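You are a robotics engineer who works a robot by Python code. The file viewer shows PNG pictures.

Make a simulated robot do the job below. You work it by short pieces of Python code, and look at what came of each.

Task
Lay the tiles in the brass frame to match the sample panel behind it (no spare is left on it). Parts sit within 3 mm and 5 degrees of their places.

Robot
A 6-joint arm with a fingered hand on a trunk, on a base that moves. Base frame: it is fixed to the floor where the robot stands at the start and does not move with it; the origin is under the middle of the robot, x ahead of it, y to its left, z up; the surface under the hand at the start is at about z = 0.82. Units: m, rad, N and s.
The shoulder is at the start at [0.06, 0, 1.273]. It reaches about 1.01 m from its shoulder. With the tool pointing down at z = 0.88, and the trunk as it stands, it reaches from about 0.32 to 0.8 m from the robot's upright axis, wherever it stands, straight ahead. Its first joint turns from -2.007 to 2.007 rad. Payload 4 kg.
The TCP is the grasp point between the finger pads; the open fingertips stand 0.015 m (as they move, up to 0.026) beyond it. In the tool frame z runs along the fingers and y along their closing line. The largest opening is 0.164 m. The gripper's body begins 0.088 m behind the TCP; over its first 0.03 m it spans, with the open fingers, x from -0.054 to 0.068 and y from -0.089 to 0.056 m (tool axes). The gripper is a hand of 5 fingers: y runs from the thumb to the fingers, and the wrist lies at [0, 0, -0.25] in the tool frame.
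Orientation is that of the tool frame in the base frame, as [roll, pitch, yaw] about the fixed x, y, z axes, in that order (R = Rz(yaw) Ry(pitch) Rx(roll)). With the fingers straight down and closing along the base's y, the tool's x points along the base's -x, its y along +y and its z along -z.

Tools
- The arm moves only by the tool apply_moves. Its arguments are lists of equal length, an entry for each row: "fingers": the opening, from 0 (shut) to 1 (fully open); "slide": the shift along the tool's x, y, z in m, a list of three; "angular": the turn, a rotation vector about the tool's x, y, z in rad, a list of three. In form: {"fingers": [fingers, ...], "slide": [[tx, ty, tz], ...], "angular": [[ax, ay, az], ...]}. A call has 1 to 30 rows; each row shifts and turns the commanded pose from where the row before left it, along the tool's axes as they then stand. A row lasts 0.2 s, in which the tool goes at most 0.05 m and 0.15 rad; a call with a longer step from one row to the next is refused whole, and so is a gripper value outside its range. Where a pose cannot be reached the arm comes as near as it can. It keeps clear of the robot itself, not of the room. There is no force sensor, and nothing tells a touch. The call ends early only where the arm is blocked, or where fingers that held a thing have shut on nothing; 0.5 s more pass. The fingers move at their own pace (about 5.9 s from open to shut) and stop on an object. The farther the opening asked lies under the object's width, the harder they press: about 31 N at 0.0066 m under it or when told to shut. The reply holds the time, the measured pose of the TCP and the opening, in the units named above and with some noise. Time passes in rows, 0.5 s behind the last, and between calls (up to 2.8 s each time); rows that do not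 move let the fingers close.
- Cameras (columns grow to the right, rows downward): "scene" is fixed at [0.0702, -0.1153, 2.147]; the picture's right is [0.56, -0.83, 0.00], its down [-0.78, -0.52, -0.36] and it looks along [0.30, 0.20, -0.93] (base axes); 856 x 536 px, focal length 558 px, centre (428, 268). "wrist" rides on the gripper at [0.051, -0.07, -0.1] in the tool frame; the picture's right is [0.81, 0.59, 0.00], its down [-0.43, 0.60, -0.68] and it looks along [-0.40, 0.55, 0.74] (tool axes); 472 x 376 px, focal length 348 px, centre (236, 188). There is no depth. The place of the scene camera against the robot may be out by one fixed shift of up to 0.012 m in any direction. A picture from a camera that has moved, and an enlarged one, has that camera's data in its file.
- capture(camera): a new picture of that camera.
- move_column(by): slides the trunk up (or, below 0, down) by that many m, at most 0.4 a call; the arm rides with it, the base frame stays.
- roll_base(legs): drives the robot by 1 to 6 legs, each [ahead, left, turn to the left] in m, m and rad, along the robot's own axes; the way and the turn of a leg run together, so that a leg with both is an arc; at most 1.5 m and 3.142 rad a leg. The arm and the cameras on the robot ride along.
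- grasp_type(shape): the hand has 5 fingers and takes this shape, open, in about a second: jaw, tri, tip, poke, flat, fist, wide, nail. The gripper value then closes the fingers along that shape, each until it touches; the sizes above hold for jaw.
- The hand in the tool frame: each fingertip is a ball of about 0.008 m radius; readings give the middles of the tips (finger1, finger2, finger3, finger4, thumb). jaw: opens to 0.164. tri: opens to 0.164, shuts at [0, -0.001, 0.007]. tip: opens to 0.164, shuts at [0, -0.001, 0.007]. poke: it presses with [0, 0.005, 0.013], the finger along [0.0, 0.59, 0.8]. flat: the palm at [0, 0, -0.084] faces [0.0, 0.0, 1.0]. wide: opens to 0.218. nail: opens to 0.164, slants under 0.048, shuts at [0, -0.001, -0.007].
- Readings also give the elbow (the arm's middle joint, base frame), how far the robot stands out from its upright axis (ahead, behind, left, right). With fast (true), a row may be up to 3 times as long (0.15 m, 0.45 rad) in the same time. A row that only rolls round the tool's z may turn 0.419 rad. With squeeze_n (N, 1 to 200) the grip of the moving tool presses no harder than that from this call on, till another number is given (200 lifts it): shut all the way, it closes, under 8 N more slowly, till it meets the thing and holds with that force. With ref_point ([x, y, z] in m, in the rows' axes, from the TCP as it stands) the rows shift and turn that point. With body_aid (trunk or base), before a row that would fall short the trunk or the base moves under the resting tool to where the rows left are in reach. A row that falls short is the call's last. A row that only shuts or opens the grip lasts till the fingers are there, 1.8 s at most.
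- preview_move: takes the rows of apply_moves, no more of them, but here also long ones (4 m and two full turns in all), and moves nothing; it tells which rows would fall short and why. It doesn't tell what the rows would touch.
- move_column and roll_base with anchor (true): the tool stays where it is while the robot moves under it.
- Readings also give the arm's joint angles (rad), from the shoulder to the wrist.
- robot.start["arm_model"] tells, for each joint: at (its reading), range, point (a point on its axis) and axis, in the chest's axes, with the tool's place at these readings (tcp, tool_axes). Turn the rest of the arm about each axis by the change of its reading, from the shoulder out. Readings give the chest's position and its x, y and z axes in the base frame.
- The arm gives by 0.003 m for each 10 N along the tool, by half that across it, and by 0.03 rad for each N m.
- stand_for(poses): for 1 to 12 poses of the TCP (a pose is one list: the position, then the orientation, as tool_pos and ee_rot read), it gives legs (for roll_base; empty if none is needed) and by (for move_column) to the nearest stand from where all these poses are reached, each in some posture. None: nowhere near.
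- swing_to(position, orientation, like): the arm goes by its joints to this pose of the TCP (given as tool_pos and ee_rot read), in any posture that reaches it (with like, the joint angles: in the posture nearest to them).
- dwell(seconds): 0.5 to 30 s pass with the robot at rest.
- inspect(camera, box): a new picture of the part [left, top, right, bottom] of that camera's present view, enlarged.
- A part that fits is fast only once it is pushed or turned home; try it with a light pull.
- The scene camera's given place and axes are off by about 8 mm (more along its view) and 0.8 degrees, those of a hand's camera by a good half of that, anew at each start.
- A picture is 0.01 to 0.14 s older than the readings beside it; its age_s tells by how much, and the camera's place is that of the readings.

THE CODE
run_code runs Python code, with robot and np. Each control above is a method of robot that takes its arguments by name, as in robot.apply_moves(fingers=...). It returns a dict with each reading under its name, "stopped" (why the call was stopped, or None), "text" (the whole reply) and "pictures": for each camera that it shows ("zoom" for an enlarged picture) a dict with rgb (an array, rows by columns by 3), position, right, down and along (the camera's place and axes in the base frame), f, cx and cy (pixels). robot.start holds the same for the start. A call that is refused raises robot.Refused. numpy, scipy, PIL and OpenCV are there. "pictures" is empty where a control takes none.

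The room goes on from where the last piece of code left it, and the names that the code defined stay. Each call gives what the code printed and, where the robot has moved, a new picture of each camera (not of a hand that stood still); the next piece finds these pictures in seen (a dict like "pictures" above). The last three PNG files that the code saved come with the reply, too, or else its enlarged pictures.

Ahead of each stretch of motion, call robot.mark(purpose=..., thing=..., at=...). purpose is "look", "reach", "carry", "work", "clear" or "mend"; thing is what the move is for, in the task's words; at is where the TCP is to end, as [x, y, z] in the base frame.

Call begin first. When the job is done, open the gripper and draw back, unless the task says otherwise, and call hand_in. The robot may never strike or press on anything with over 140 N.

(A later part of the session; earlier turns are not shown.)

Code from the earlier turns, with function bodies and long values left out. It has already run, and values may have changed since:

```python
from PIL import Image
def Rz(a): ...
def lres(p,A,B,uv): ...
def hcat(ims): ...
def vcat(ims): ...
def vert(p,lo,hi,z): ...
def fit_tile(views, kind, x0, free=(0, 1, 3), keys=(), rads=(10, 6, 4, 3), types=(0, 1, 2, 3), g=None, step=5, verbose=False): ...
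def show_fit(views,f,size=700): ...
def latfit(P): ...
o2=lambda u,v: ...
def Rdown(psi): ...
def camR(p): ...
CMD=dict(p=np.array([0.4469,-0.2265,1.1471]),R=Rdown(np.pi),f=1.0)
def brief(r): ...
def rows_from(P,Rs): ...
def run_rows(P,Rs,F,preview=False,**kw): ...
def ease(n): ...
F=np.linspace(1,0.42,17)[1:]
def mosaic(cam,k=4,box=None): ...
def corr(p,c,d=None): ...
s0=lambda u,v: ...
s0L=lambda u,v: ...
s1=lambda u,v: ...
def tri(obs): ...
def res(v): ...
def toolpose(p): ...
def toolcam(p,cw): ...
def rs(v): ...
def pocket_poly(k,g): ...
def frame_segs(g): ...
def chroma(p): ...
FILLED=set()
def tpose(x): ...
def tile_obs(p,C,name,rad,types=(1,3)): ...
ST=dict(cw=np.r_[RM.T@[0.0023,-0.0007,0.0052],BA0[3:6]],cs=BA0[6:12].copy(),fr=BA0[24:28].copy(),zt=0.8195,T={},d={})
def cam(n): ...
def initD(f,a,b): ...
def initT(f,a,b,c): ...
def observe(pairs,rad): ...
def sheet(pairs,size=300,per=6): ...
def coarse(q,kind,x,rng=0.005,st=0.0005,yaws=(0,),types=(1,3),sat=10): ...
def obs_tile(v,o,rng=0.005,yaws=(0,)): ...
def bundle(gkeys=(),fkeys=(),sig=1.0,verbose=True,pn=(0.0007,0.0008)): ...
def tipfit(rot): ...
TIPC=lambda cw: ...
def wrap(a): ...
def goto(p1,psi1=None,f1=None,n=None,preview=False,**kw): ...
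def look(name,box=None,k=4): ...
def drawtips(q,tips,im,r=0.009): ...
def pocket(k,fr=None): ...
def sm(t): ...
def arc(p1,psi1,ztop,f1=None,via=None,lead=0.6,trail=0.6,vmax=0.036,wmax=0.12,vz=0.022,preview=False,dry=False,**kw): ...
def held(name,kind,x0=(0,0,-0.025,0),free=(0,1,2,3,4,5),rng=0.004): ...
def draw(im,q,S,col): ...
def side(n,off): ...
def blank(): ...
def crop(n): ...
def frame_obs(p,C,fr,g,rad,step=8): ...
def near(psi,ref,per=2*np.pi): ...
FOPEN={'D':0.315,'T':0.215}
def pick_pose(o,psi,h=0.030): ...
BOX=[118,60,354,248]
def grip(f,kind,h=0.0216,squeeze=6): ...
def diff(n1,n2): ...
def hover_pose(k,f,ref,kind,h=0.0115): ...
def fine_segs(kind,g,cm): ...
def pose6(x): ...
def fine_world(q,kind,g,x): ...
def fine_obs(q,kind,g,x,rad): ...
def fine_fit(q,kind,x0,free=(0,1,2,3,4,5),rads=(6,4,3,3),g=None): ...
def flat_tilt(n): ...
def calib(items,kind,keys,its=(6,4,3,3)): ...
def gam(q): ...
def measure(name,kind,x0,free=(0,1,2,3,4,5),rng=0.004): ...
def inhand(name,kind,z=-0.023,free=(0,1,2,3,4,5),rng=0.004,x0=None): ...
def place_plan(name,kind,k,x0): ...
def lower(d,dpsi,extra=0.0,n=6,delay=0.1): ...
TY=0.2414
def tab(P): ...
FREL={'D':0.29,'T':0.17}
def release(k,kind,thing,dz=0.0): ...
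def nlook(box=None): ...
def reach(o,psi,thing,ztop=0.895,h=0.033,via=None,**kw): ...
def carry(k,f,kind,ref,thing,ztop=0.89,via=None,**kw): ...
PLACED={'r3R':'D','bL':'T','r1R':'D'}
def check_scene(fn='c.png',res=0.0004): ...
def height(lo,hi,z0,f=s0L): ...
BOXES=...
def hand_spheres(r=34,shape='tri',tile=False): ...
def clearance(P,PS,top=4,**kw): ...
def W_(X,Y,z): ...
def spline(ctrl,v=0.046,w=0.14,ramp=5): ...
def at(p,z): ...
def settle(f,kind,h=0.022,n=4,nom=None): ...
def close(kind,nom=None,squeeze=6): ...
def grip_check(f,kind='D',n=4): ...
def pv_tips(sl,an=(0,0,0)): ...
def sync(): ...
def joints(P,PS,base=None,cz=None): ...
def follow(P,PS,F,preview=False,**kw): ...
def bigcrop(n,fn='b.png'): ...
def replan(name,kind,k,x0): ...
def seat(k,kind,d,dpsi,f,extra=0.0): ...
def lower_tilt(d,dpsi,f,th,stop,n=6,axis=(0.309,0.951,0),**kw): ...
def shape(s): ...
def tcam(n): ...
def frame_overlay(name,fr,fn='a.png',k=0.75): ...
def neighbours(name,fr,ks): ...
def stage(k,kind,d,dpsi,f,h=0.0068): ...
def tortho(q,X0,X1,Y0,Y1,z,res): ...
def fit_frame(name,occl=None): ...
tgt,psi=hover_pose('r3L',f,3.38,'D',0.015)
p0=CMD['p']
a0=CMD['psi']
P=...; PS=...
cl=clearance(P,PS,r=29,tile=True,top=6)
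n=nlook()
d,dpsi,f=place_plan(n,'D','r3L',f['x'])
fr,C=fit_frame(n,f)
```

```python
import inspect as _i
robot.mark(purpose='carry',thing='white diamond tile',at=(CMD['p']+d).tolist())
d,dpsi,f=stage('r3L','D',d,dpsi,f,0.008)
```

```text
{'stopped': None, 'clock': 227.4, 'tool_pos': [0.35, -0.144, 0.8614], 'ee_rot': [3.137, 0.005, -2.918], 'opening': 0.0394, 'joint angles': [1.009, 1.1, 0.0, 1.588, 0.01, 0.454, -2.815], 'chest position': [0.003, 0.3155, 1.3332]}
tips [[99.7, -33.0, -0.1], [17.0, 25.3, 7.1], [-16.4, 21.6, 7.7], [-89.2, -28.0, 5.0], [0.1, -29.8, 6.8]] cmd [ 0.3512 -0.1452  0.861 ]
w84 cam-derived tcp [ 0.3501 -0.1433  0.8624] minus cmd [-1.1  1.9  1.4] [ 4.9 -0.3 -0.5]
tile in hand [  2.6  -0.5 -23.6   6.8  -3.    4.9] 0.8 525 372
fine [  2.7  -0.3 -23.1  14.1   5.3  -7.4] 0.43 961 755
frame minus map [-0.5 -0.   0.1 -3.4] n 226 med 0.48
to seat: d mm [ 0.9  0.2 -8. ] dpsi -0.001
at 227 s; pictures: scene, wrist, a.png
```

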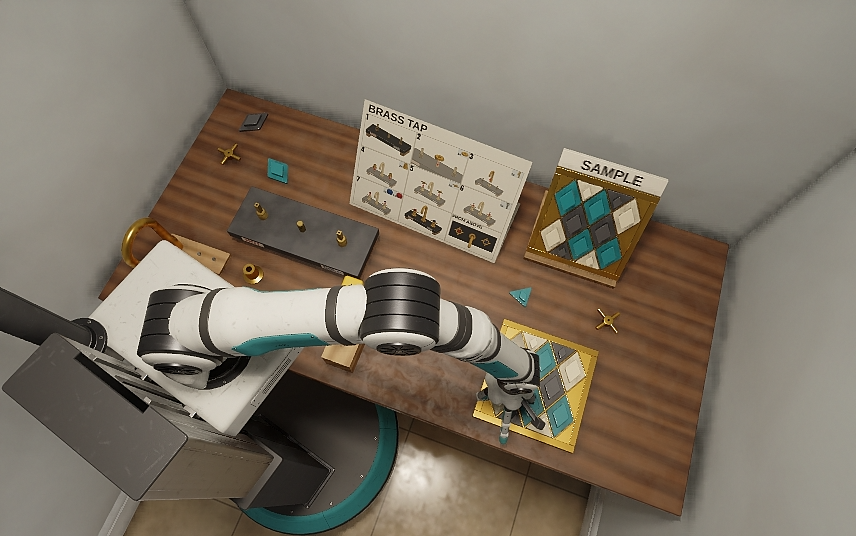

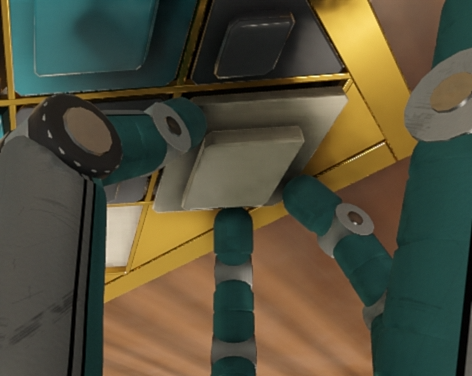

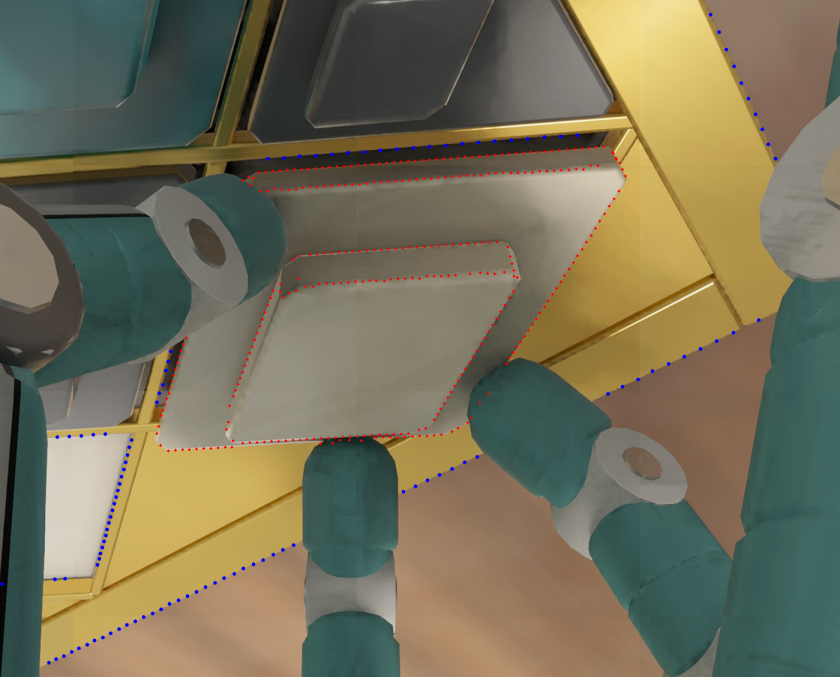

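```python
r=lower(d+[0,0,0.0006],0,n=4,delay=0.1); FILLED.add('r3L'); d,dpsi,f=replan(nlook(),'D','r3L',f['x'])
```

```text
{'stopped': None, 'clock': 228.7, 'tool_pos': [0.352, -0.1444, 0.854], 'ee_rot': [3.137, 0.005, -2.918], 'opening': 0.0396, 'joint angles': [1.005, 1.121, 0.0, 1.571, 0.01, 0.45, -2.813], 'chest position': [0.0029, 0.3157, 1.3332]}
tips [[99.7, -33.0, -0.1], [17.6, 24.9, 7.3], [-15.6, 20.8, 8.0], [-89.2, -28.0, 5.0], [0.1, -29.8, 6.8]] cmd [ 0.3521 -0.145   0.8536]
w85 cam-derived tcp [ 0.3528 -0.1423  0.8547] minus cmd [0.7 2.7 1.1] [ 5.5 -2.  -1. ]
fine [  2.7  -0.8 -23.3  18.3   8.1  -9.7] 0.36 716
frame minus map [ 0.2  1.5 -0.4 -2.5] n 171 med 0.44
to seat: d mm [-1.1  0.1 -0.6] dpsi -0.0038
at 229 s; pictures: scene, wrist, b.png
```

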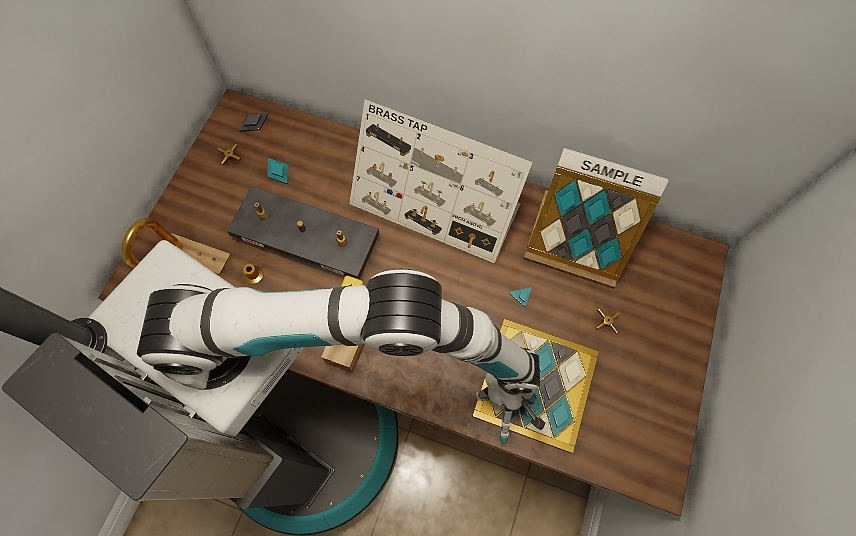

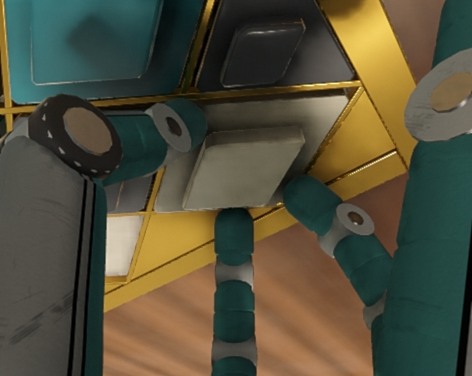

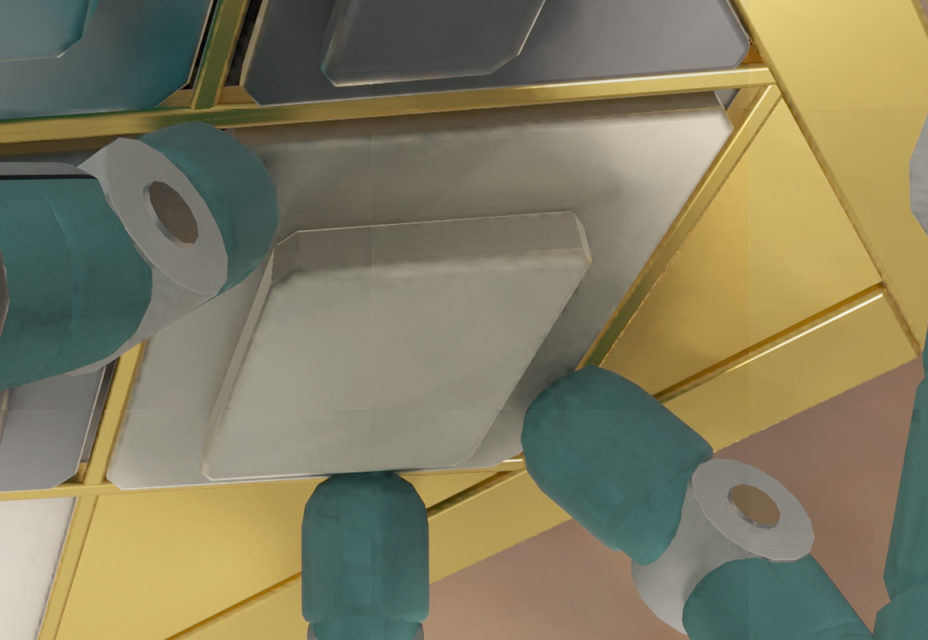

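```python
release('r3L','D','white diamond tile'); PLACED['r3L']='D'
x=ST['T']['tD1']; print(x)
psi=near(x[3]+np.pi,4.375,2*np.pi); tgt=pick_pose('tD1',psi,0.035); p0=CMD['p'].copy(); a0=CMD['psi']
print(psi,tgt)
ctrl=[(at(p0,0.94),a0),(W_(0.45,-0.17,1.02),a0+0.1),(W_(0.575,0.1,1.065),a0+0.45),(W_(0.62,0.42,1.04),psi-0.15),(at(tgt,1.0),psi),(at(tgt,0.92),psi),(tgt,psi)]
P,PS=spline(ctrl,v=0.0495,w=0.148); print(len(P))
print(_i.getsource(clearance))
print(clearance(P,PS))
F=[CMD['f']]*4+[FOPEN['D']]*(len(P)-4)
print(follow(P,PS,F,preview=True))
```

```text
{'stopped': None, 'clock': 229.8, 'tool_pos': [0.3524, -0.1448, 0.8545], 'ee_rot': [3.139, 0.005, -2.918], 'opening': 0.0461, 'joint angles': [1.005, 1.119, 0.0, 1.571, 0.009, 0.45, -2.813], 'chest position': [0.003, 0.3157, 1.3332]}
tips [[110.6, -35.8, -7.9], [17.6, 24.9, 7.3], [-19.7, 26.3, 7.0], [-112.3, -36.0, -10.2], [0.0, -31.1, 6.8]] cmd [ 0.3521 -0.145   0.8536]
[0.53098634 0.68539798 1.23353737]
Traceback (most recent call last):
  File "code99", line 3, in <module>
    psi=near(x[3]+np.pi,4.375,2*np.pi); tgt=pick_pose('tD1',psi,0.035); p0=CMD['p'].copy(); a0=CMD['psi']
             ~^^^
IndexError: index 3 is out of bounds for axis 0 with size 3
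at 230 s; pictures: scene, wrist
```

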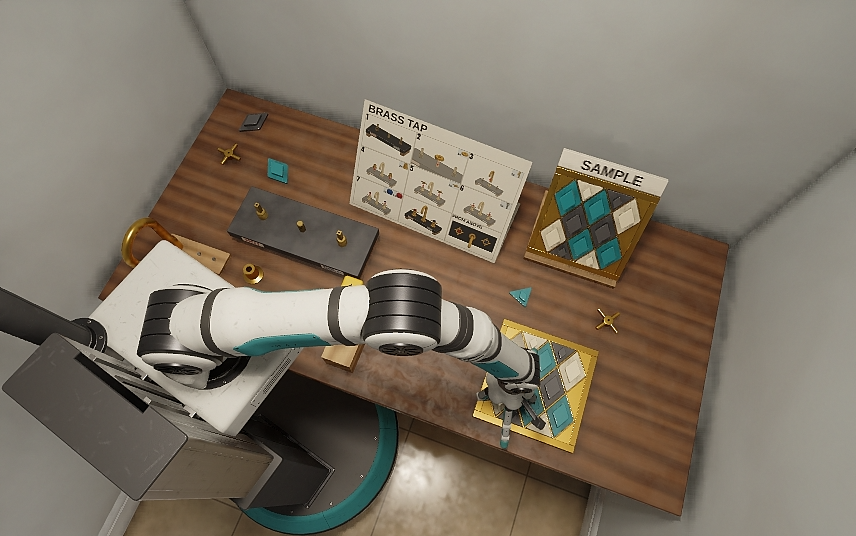

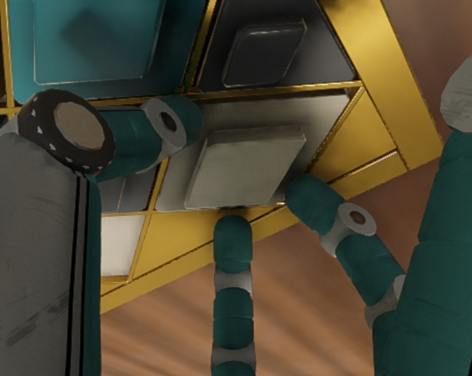

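```python
x=ST['T']['tD1']
psi=x[2]+np.pi; tgt=pick_pose('tD1',psi,0.035); p0=CMD['p'].copy(); a0=CMD['psi']
print(psi,tgt,CMD['f'],FREL)
ctrl=[(at(p0,0.94),a0),(W_(0.45,-0.17,1.02),a0+0.1),(W_(0.575,0.1,1.065),a0+0.45),(W_(0.62,0.42,1.04),psi-0.15),(at(tgt,1.0),psi),(at(tgt,0.92),psi),(tgt,psi)]
P,PS=spline(ctrl,v=0.0495,w=0.148); print(len(P))
print(BOXES)
print(clearance(P,PS))
F=[CMD['f']]*4+[FOPEN['D']]*(len(P)-4)
print(follow(P,PS,F,preview=True))
print(np.c_[(P[:6]-p0)*1e3,PS[:6]-a0].round(3))
print(BOX)
```

```text
4.375130026736844 [0.53218346 0.68545583 0.85308648] 0.285 {'D': 0.285, 'T': 0.265}
28
{'stand': (0.232, 0.428, 0.128, 0.202, 0.88), 'red': (0.27, 0.306, 0.148, 0.184, 1.012), 'yellow': (0.354, 0.404, 0.141, 0.189, 1.035), 'lever': (0.37, 0.39, 0.125, 0.145, 0.94), 'tap': (0.448, 0.59, 0.196, 0.559, 0.879), 'stem1': (0.505, 0.535, 0.253, 0.283, 0.936), 'stem2': (0.51, 0.532, 0.366, 0.39, 0.915), 'stem3': (0.505, 0.535, 0.473, 0.505, 0.936), 'fl1': (0.361, 0.401, 0.445, 0.485, 0.86), 'fl2': (0.27, 0.318, 0.7, 0.748, 0.86), 'spout': (0.27, 0.395, 0.655, 0.7, 1.05), 'block': (0.35, 0.412, 0.535, 0.71, 0.835), 'crossL': (0.645, 0.715, 0.645, 0.715, 0.84), 'crossR': (0.537, 0.607, -0.452, -0.382, 0.84), 'sample': (0.645, 0.89, -0.425, -0.175, 1.12), 'wallL': (-1, 1, 0.812, 1, 3), 'wallR': (-1, 1, -1, -0.69, 3), 'wallB': (0.887, 1, -1, 1, 3)}
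[(24, 'tap', 'f2', 27.0), (54, 'crossL', 'f3', 27.0), (58, 'poster', 'f4', 16.1), (73, 'sample', 'f4', 7.3)]
('every row is in reach\n', array([-0.68,  0.51,  1.35,  0.45, -2.8 ,  0.46]), array([ 1.  ,  1.22,  2.06,  0.67, -2.14,  0.64]))
[[  0.01    0.007   1.843   0.   ]
 [  0.46    0.326  12.615   0.   ]
 [  4.063   2.982  36.358   0.003]
 [ 16.631  12.994  70.063   0.015]
 [ 40.183  34.262 103.245   0.04 ]
 [ 67.714  63.754 128.511   0.074]]
[118, 60, 354, 248]
at 230 s; pictures: scene, wrist
```

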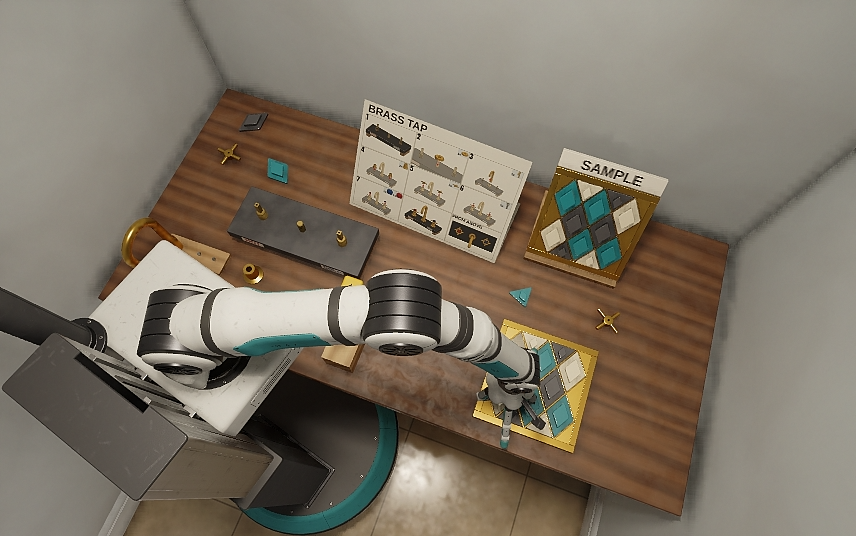

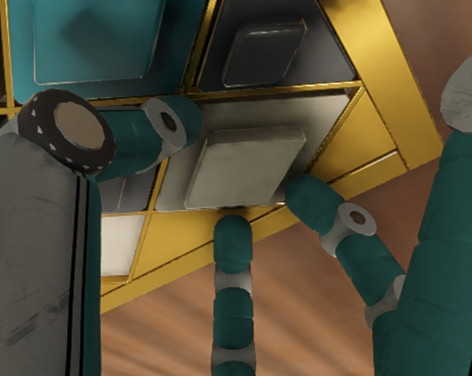

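```python
robot.mark(purpose='reach',thing='teal diamond tile',at=pick_pose('tD1',psi,0.022).tolist())
r=follow(P,PS,F)
f=inhand(nlook(BOX),'D',-0.035,(0,1,2,3),rng=0.007)
q=check_scene()
```

```text
{'stopped': None, 'clock': 236.5, 'tool_pos': [0.5332, 0.6864, 0.855], 'ee_rot': [3.139, 0.002, -1.91], 'opening': 0.0536, 'joint angles': [-0.665, 1.203, 0.0, 1.363, 0.007, 0.572, -2.147], 'chest position': [0.0022, 0.3204, 1.3331]}
tips [[111.1, -35.6, -8.8], [19.6, 28.4, 7.2], [-20.5, 28.4, 7.8], [-112.3, -36.0, -10.2], [0.1, -34.3, 7.2]] cmd [0.5322 0.6855 0.8531]
w86 cam-derived tcp [0.5316 0.6891 0.8557] minus cmd [-0.6  3.6  2.6] [ 3.9  1.8 -0.7]
tile in hand [  2.4  -0.7 -35.8  -0.5   0.    0. ] 0.44 538 434
fine [  2.2  -1.  -35.9   0.8   3.   -3.1] 0.56 1000 736
r3R off mm [ 0.7 -0. ] deg -0.5 0.35 232
bL off mm [-0.1  1.9] deg -0.0 0.12 141
r1R off mm [-0.8 -0.2] deg 0.1 0.29 223
r1M off mm [ 0.7 -0.2] deg 0.4 0.36 221
r2R off mm [-0.4 -0.9] deg 0.3 0.3 215
r3M off mm [-1.2 -0.5] deg 0.1 0.49 224
tL off mm [-0.1  0.5] deg 0.8 0.16 137
tR off mm [ 0.8 -0.2] deg -0.2 0.18 140
bR off mm [0.1 0.1] deg -0.9 0.19 150
r2L off mm [ 0.8 -0.3] deg -0.0 0.2 223
r3L off mm [0.6 0.1] deg 0.2 0.31 228
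at 236 s; pictures: scene, wrist, a.png, c.png
```

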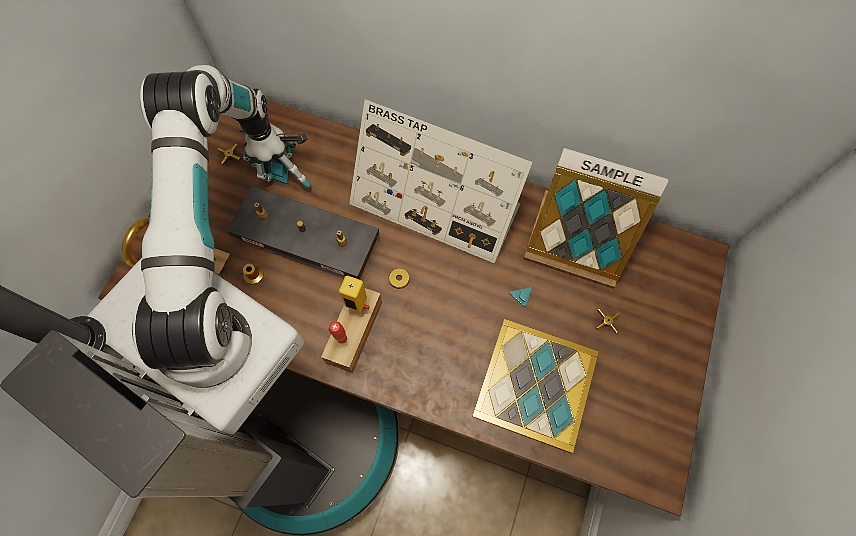

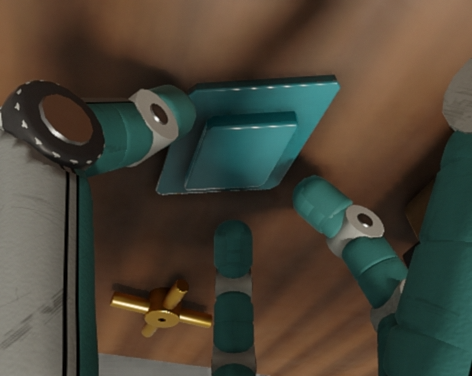

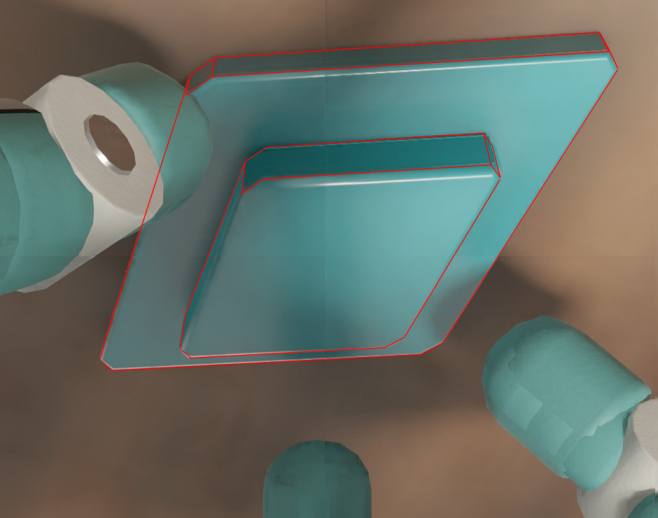

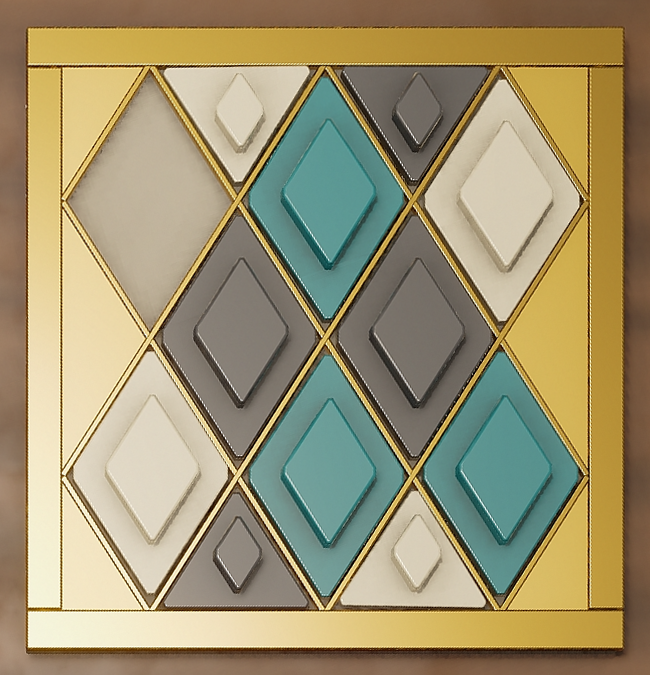

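```python
f=grip_check(f,n=5)
hp,hpsi=hover_pose('r1L',f,3.38,'D',0.015); p0=CMD['p'].copy(); a0=CMD['psi']; print(hp,hpsi, Rz(-TY)@hp)
ctrl=[(at(p0,0.92),a0),(at(p0,1.0),a0),(W_(0.62,0.42,1.04),a0-0.15),(W_(0.565,0.1,1.065),hpsi+0.4),(W_(0.50,-0.17,1.02),hpsi+0.05),(at(hp,0.94),hpsi),(hp,hpsi)]
P,PS=spline(ctrl,v=0.046,w=0.14); print(len(P))
print(clearance(P,PS,tile=True)); print(follow(P,PS,[0]*len(P),preview=True))
```

```text
{'stopped': None, 'clock': 238.0, 'tool_pos': [0.5324, 0.6839, 0.8403], 'ee_rot': [3.139, 0.002, -1.91], 'opening': 0.0536, 'joint angles': [-0.661, 1.23, 0.0, 1.349, 0.007, 0.56, -2.15], 'chest position': [0.0022, 0.3204, 1.3331]}
tips [[111.1, -35.6, -8.8], [19.6, 28.4, 7.2], [-20.5, 28.4, 7.8], [-112.3, -36.0, -10.2], [0.1, -34.3, 7.2]] cmd [0.5319 0.6841 0.8392]
w87 cam-derived tcp [0.5323 0.6854 0.8407] minus cmd [0.3 1.4 1.5] [ 2.9  1.7 -1.3]
tile in hand [ -0.4  -1.4 -22.8  -0.6   0.    0. ] 0.45 557 414
fine [ -0.6  -1.5 -22.5   1.    2.5  -2.2] 0.56 949 665
{'stopped': None, 'clock': 239.8, 'tool_pos': [0.5323, 0.6842, 0.8407], 'ee_rot': [3.138, 0.0, -1.91], 'opening': 0.0395, 'joint angles': [-0.661, 1.232, 0.0, 1.344, 0.007, 0.565, -2.15], 'chest position': [0.002, 0.3202, 1.3331]}
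tips [[98.5, -31.7, 1.1], [17.0, 24.1, 6.9], [-17.0, 24.7, 7.3], [-97.2, -30.8, 1.5], [0.5, -28.8, 7.0]] cmd [0.5319 0.6841 0.8392]
w88 cam-derived tcp [0.5322 0.6856 0.8412] minus cmd [0.2 1.6 1.9] [ 1.4  3.5 -1.1]
tile in hand [ -0.4  -1.1 -23.2   0.1   2.9   2.1] 0.43 524 396
fine [ -0.4  -1.1 -22.9   6.1  11.7  -6.5] 0.55 899 662
[ 0.45516866 -0.11866674  0.86861581] 3.3769208340513117 [ 0.41360196 -0.22403956  0.86861581]
28
[(22, 'tap', 'f2', 0.5), (31, 'sample', 'f4', 19.9), (51, 'crossL', 'f3', 0.0), (61, 'poster', 'f4', 10.5)]
('every row is in reach\n', array([-0.67,  0.51,  1.34,  0.56, -2.64,  0.46]), array([ 0.83,  1.24,  2.07,  0.67, -2.14,  0.64]))
at 240 s; pictures: scene, wrist, a.png
```

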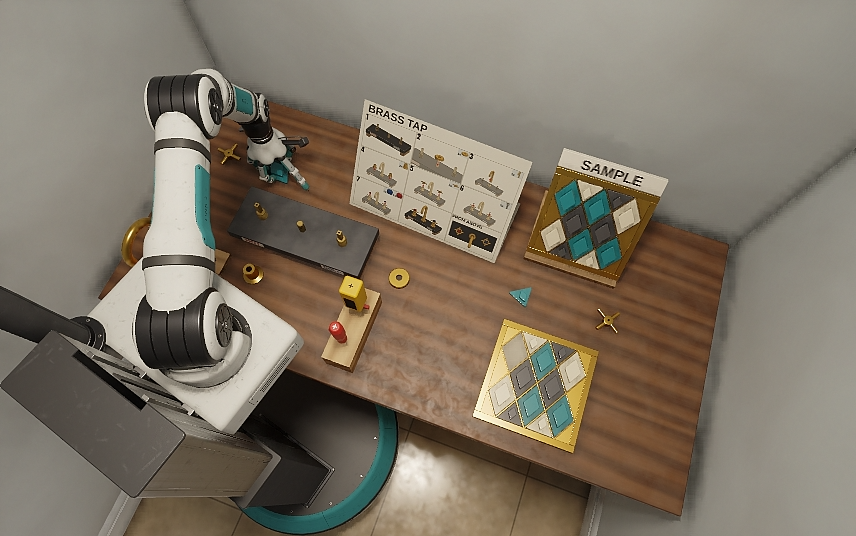

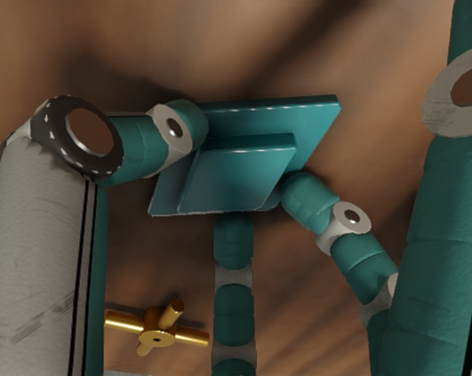

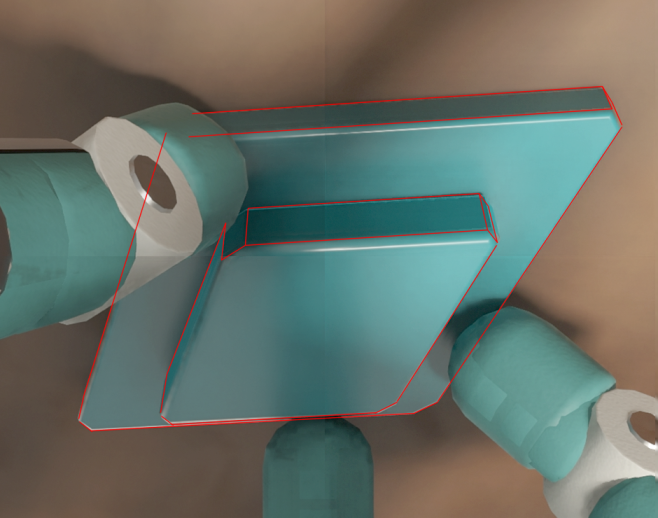

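```python
ctrl=[(at(p0,0.92),a0),(at(p0,1.0),a0),(W_(0.61,0.42,1.04),a0-0.15),(W_(0.555,0.1,1.06),hpsi+0.45),(W_(0.47,-0.16,1.02),hpsi+0.08),(at(hp,0.94),hpsi),(hp,hpsi)]
P,PS=spline(ctrl,v=0.045,w=0.14,ramp=6); print(len(P),(P[:4]-p0).round(4))
cl=clearance(P,PS,tile=True,top=6); print(cl)
assert cl[0][0]>=20 and cl[1][0]>30 and len(P)<=30
robot.mark(purpose='carry',thing='teal diamond tile',at=(hp-[0,0,0.015]).tolist())
r=follow(P,PS,[0]*len(P))
d,dpsi,f=place_plan(nlook(),'D','r1L',f['x'])
```

```text
30 [[-0.     -0.      0.0012]
 [-0.     -0.      0.0083]
 [-0.     -0.      0.0249]
 [-0.0001 -0.0003  0.0521]]
[(22, 'tap', 'f2', 0.7), (51, 'crossL', 'f3', 0.0), (51, 'sample', 'f4', 21.4), (69, 'poster', 'f4', 11.5), (81, 'stem3', 'f2', 3.4), (89, 'stem1', 'tile', 11.0)]
{'stopped': None, 'clock': 246.3, 'tool_pos': [0.4543, -0.1209, 0.8701], 'ee_rot': [-3.142, 0.001, -2.903], 'opening': 0.0394, 'joint angles': [0.834, 1.15, 0.0, 1.428, 0.0, 0.562, -2.648], 'chest position': [0.0031, 0.3159, 1.3325]}
tips [[88.7, -29.2, 4.3], [17.4, 24.5, 7.8], [-17.0, 24.7, 7.3], [-94.8, -30.7, 4.1], [0.2, -28.1, 6.6]] cmd [ 0.4552 -0.1187  0.8686]
w89 cam-derived tcp [ 0.4541 -0.1183  0.8707] minus cmd [-1.1  0.3  2.1] [-0.1 -1.6  4. ]
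tile in hand [ -0.7  -1.8 -24.3  -9.3   6.8  22. ] 0.82 469 327
fine [ -0.7  -1.6 -23.8  -2.   17.5   8.9] 0.84 873 604
frame minus map [-0.5  0.5  0.2  0.7] n 128 med 0.25
to seat: d mm [  0.6  -0.2 -15.6] dpsi 0.0049
at 246 s; pictures: scene, wrist, a.png
```

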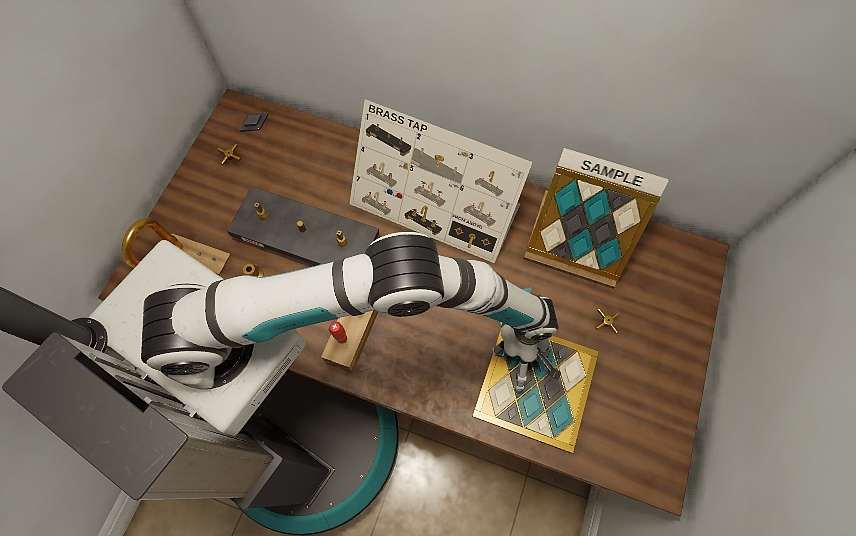

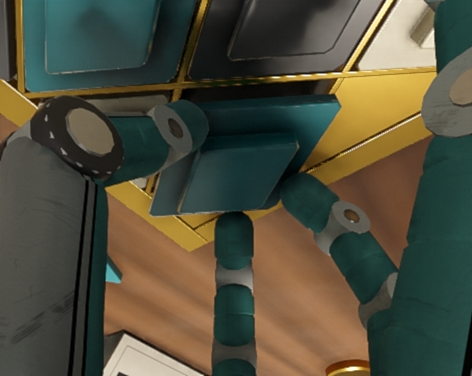

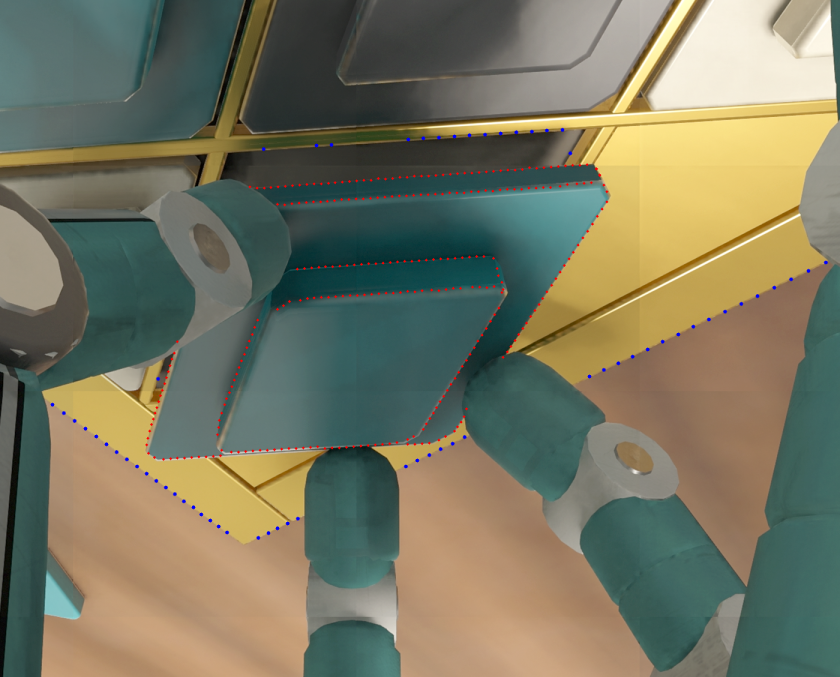

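```python
d,dpsi,f=stage('r1L','D',d,dpsi,f,0.008)
```

```text
{'stopped': None, 'clock': 248.4, 'tool_pos': [0.4564, -0.1198, 0.8631], 'ee_rot': [-3.142, 0.001, -2.903], 'opening': 0.0394, 'joint angles': [0.833, 1.169, 0.0, 1.414, 0.0, 0.557, -2.646], 'chest position': [0.0031, 0.3159, 1.3325]}
tips [[88.7, -29.2, 4.3], [17.4, 24.5, 7.8], [-17.0, 24.7, 7.3], [-94.8, -30.7, 4.1], [0.2, -28.1, 6.6]] cmd [ 0.4558 -0.1188  0.861 ]
w90 cam-derived tcp [ 0.4545 -0.1166  0.8636] minus cmd [-1.3  2.2  2.7] [ 2.2  0.7 -1.9]
tile in hand [ -0.7  -1.7 -24.1  -7.5  10.1  19.1] 0.73 478 342
fine [ -0.5  -1.3 -23.3   1.4  20.5   5.9] 0.66 871 628
frame minus map [-1.9  1.8  1.2 -2.3] n 121 med 0.27
to seat: d mm [-0.9 -0.3 -8. ] dpsi -0.0006
at 248 s; pictures: scene, wrist, a.png
```

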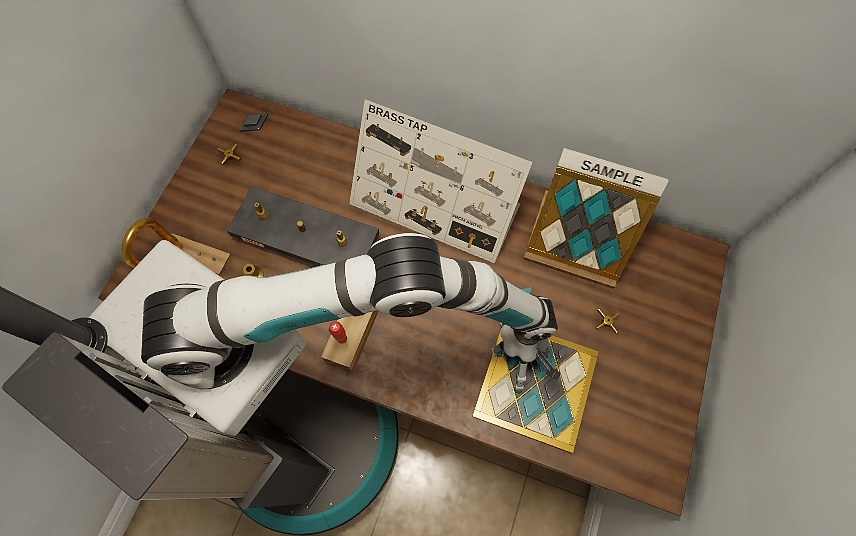

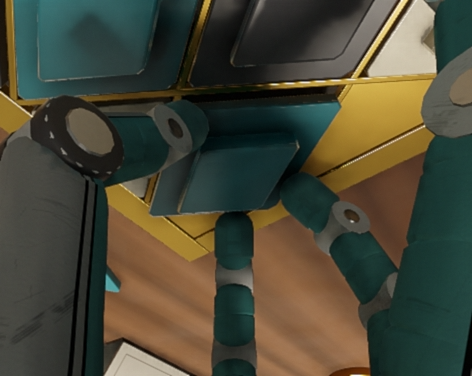

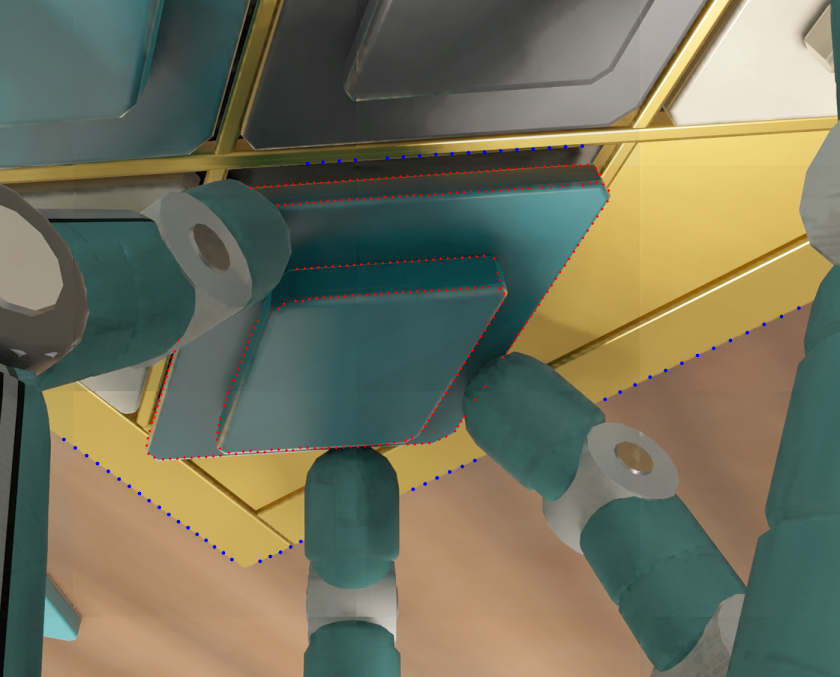

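```python
r=lower(d*[0.6,0.6,1]+[0,0,0.0005],0,n=4,delay=0.1); FILLED.add('r1L'); d,dpsi,f=replan(nlook(),'D','r1L',f['x'])
```

```text
{'stopped': None, 'clock': 249.5, 'tool_pos': [0.455, -0.1202, 0.8542], 'ee_rot': [-3.142, 0.001, -2.905], 'opening': 0.0394, 'joint angles': [0.833, 1.189, 0.0, 1.401, 0.0, 0.552, -2.644], 'chest position': [0.003, 0.3158, 1.3325]}
tips [[88.7, -29.2, 4.3], [17.4, 24.5, 7.8], [-17.0, 24.7, 7.3], [-94.8, -30.7, 4.1], [-0.1, -29.1, 6.4]] cmd [ 0.4552 -0.119   0.8535]
w91 cam-derived tcp [ 0.4559 -0.1182  0.8547] minus cmd [0.7 0.8 1.2] [ 0.8 -0.  -4.3]
fine [ -0.4  -1.2 -23.3   5.4  17.9  -5.3] 0.56 674
frame minus map [-0.3 -0.2 -0.1 -3.8] n 81 med 0.35
to seat: d mm [-0.5 -0.6 -0.3] dpsi -0.0036
at 250 s; pictures: scene, wrist, b.png
```

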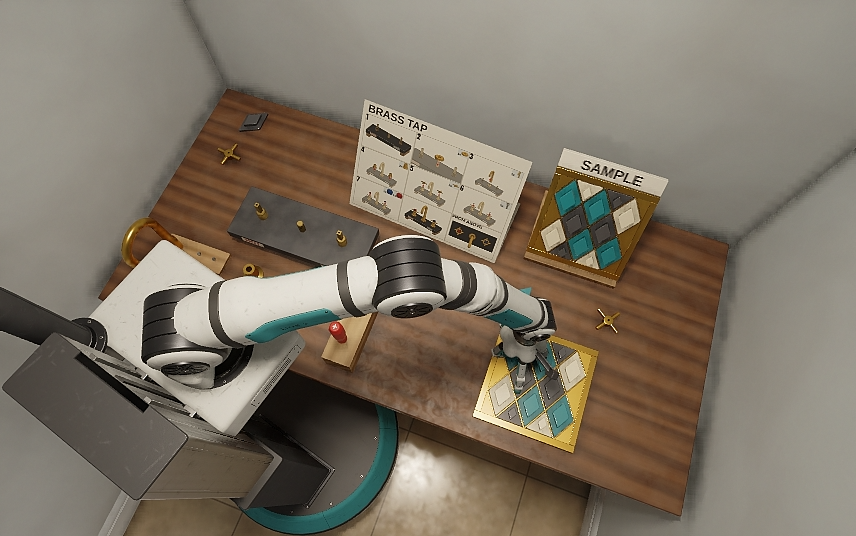

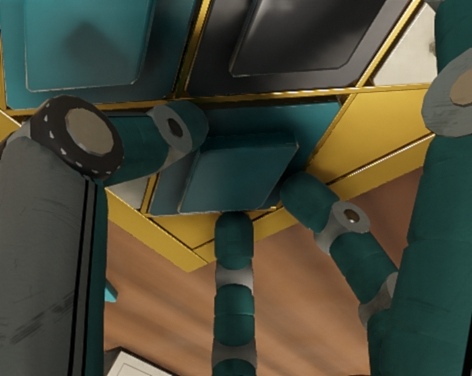

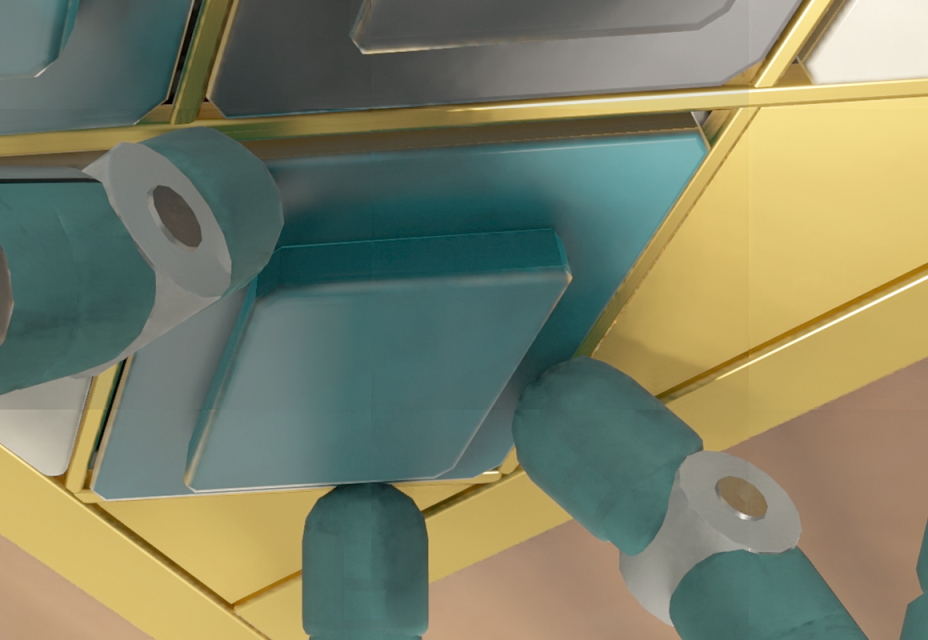

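```python
release('r1L','D','teal diamond tile'); PLACED['r1L']='D'
p0=CMD['p'].copy(); a0=CMD['psi']; end=W_(0.34,-0.07,1.06)
ctrl=[(at(p0,0.94),a0),(at(p0,1.02),a0),(end,a0)]
P,PS=spline(ctrl,v=0.045,w=0.14); cl=clearance(P,PS,r=60); print(len(P),cl,(P[:5]-p0).round(4))
assert cl[0][0]>40
robot.mark(purpose='clear',thing='tiles in the brass frame',at=np.array(end).tolist())
F=[CMD['f']]*3+[0.55]*(len(P)-3)
r=follow(P,PS,F)
q=check_scene()
```

```text
{'stopped': None, 'clock': 250.6, 'tool_pos': [0.4554, -0.1202, 0.8546], 'ee_rot': [-3.142, 0.001, -2.903], 'opening': 0.0479, 'joint angles': [0.833, 1.187, 0.0, 1.401, 0.002, 0.55, -2.646], 'chest position': [0.0031, 0.3159, 1.3325]}
tips [[112.4, -35.9, -10.3], [18.9, 24.9, 5.7], [-18.8, 26.2, 6.0], [-110.7, -35.7, -7.7], [0.1, -32.7, 6.5]] cmd [ 0.4552 -0.119   0.8535]
12 [(108, 'sample', 'f4', 0.0), (114, 'crossR', 'f4', 0.0), (143, 'yellow', 'f3', 11.0), (156, 'red', 'f2', 11.0)] [[-0.      0.      0.0017]
 [-0.      0.      0.0114]
 [-0.0002  0.0003  0.0332]
 [-0.002   0.0025  0.0669]
 [-0.0091  0.0111  0.1069]]
{'stopped': None, 'clock': 254.2, 'tool_pos': [0.3478, 0.0135, 1.0617], 'ee_rot': [-3.14, 0.001, -2.903], 'opening': 0.0894, 'joint angles': [0.815, 0.419, 0.0, 2.189, 0.0, 0.532, -2.627], 'chest position': [0.0008, 0.3181, 1.3339]}
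tips [[112.1, -37.5, -10.9], [30.7, 41.5, 6.1], [-30.8, 41.7, 6.1], [-111.3, -35.3, -10.2], [-0.4, -52.6, 6.0]] cmd [0.3469 0.0133 1.06  ]
r3R off mm [ 0.7 -0. ] deg -0.4 0.37 232
bL off mm [-0.1  1.9] deg -0.0 0.13 141
r1R off mm [-0.8 -0.2] deg 0.1 0.29 223
r1M off mm [ 0.7 -0.2] deg 0.4 0.38 221
r2R off mm [-0.4 -0.9] deg 0.3 0.31 214
r3M off mm [-1.2 -0.5] deg 0.1 0.5 225
tL off mm [-0.1  0.4] deg 0.8 0.17 137
tR off mm [ 0.8 -0.2] deg -0.2 0.19 140
bR off mm [0.1 0.1] deg -0.9 0.19 150
r2L off mm [ 0.8 -0.3] deg -0.1 0.26 224
r3L off mm [0.6 0.1] deg 0.2 0.34 228
r1L off mm [1.5 0.3] deg -0.0 0.32 218
at 254 s; pictures: scene, wrist, c.png
```

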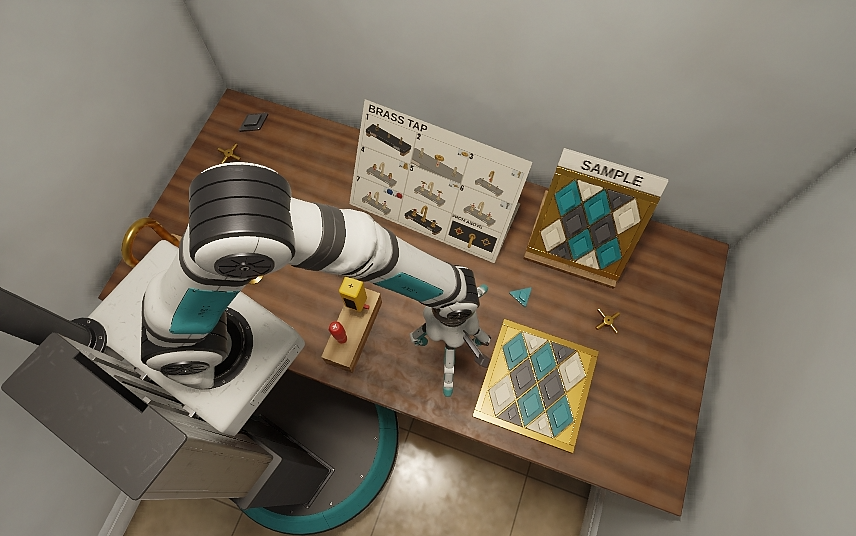

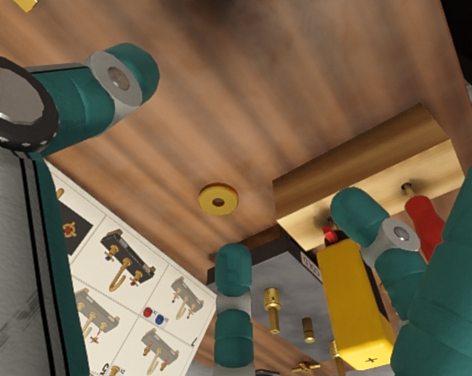

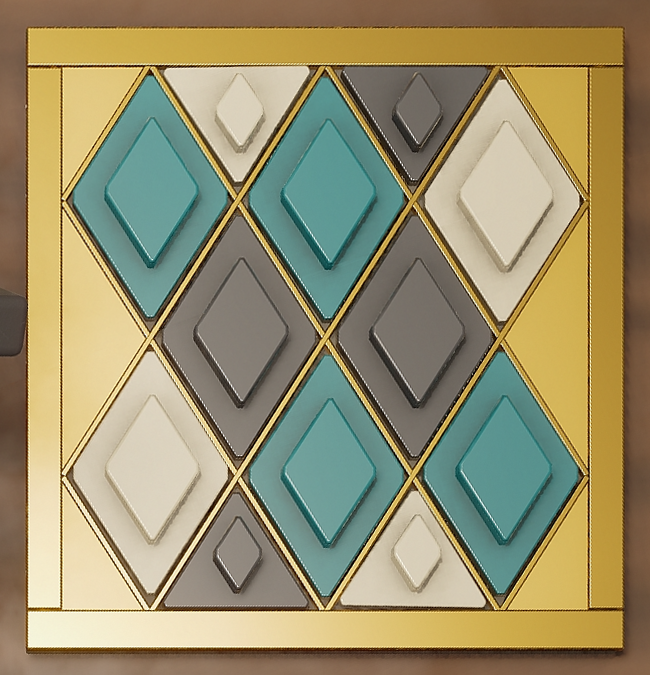

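```python
z=robot.inspect(camera='scene',box=[515,140,680,295])['pictures']['zoom']['rgb']
z2=robot.inspect(camera='scene',box=[455,305,620,460])['pictures']['zoom']['rgb']
h=min(z.shape[0],z2.shape[0]); Image.fromarray(np.hstack([z[:h],z2[:h]])).save('a.png')
s0=robot.start['pictures']['scene']['rgb']; s1=robot.capture(camera='scene')['pictures']['scene']['rgb']
Image.fromarray(np.vstack([s0,s1])).save('b.png')
for k,kind in PLACED.items():
    c,yw=pocket(k); g=fit_tile([q],kind,coarse(q,kind,np.r_[c,yw],0.003),free=(0,1,3),rads=(3,2,2),types=(1,3),step=4)
    x6=np.zeros(6); x6[:len(g['x'])]=g['x']
    try:
        g2=fit_tile([q],kind,x6,free=(0,1,3,4,5),rads=(2,2),types=(1,3),step=4); print(k,'tilt deg',np.degrees(g2['x'][4:]).round(1),round(g2['med'],2))
    except Exception as e: print(k,e)
```

```text
r3R tilt deg [ 0.3 -0.9] 0.32
bL tilt deg [ 2.4 -1.6] 0.12
r1R tilt deg [ 0.4 -0.7] 0.28
r1M tilt deg [-0.7 -0.7] 0.34
r2R tilt deg [ 0.  -0.4] 0.29
r3M tilt deg [-0.2  0.6] 0.45
tL tilt deg [ 0.4 -0.3] 0.15
tR tilt deg [-0.5 -0.3] 0.16
bR tilt deg [0.3 0.3] 0.2
r2L tilt deg [-2.3  1.6] 0.27
r3L tilt deg [0.9 0.2] 0.27
r1L tilt deg [ 0.7 -1.3] 0.25
at 254 s; pictures: a.png, b.png
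```

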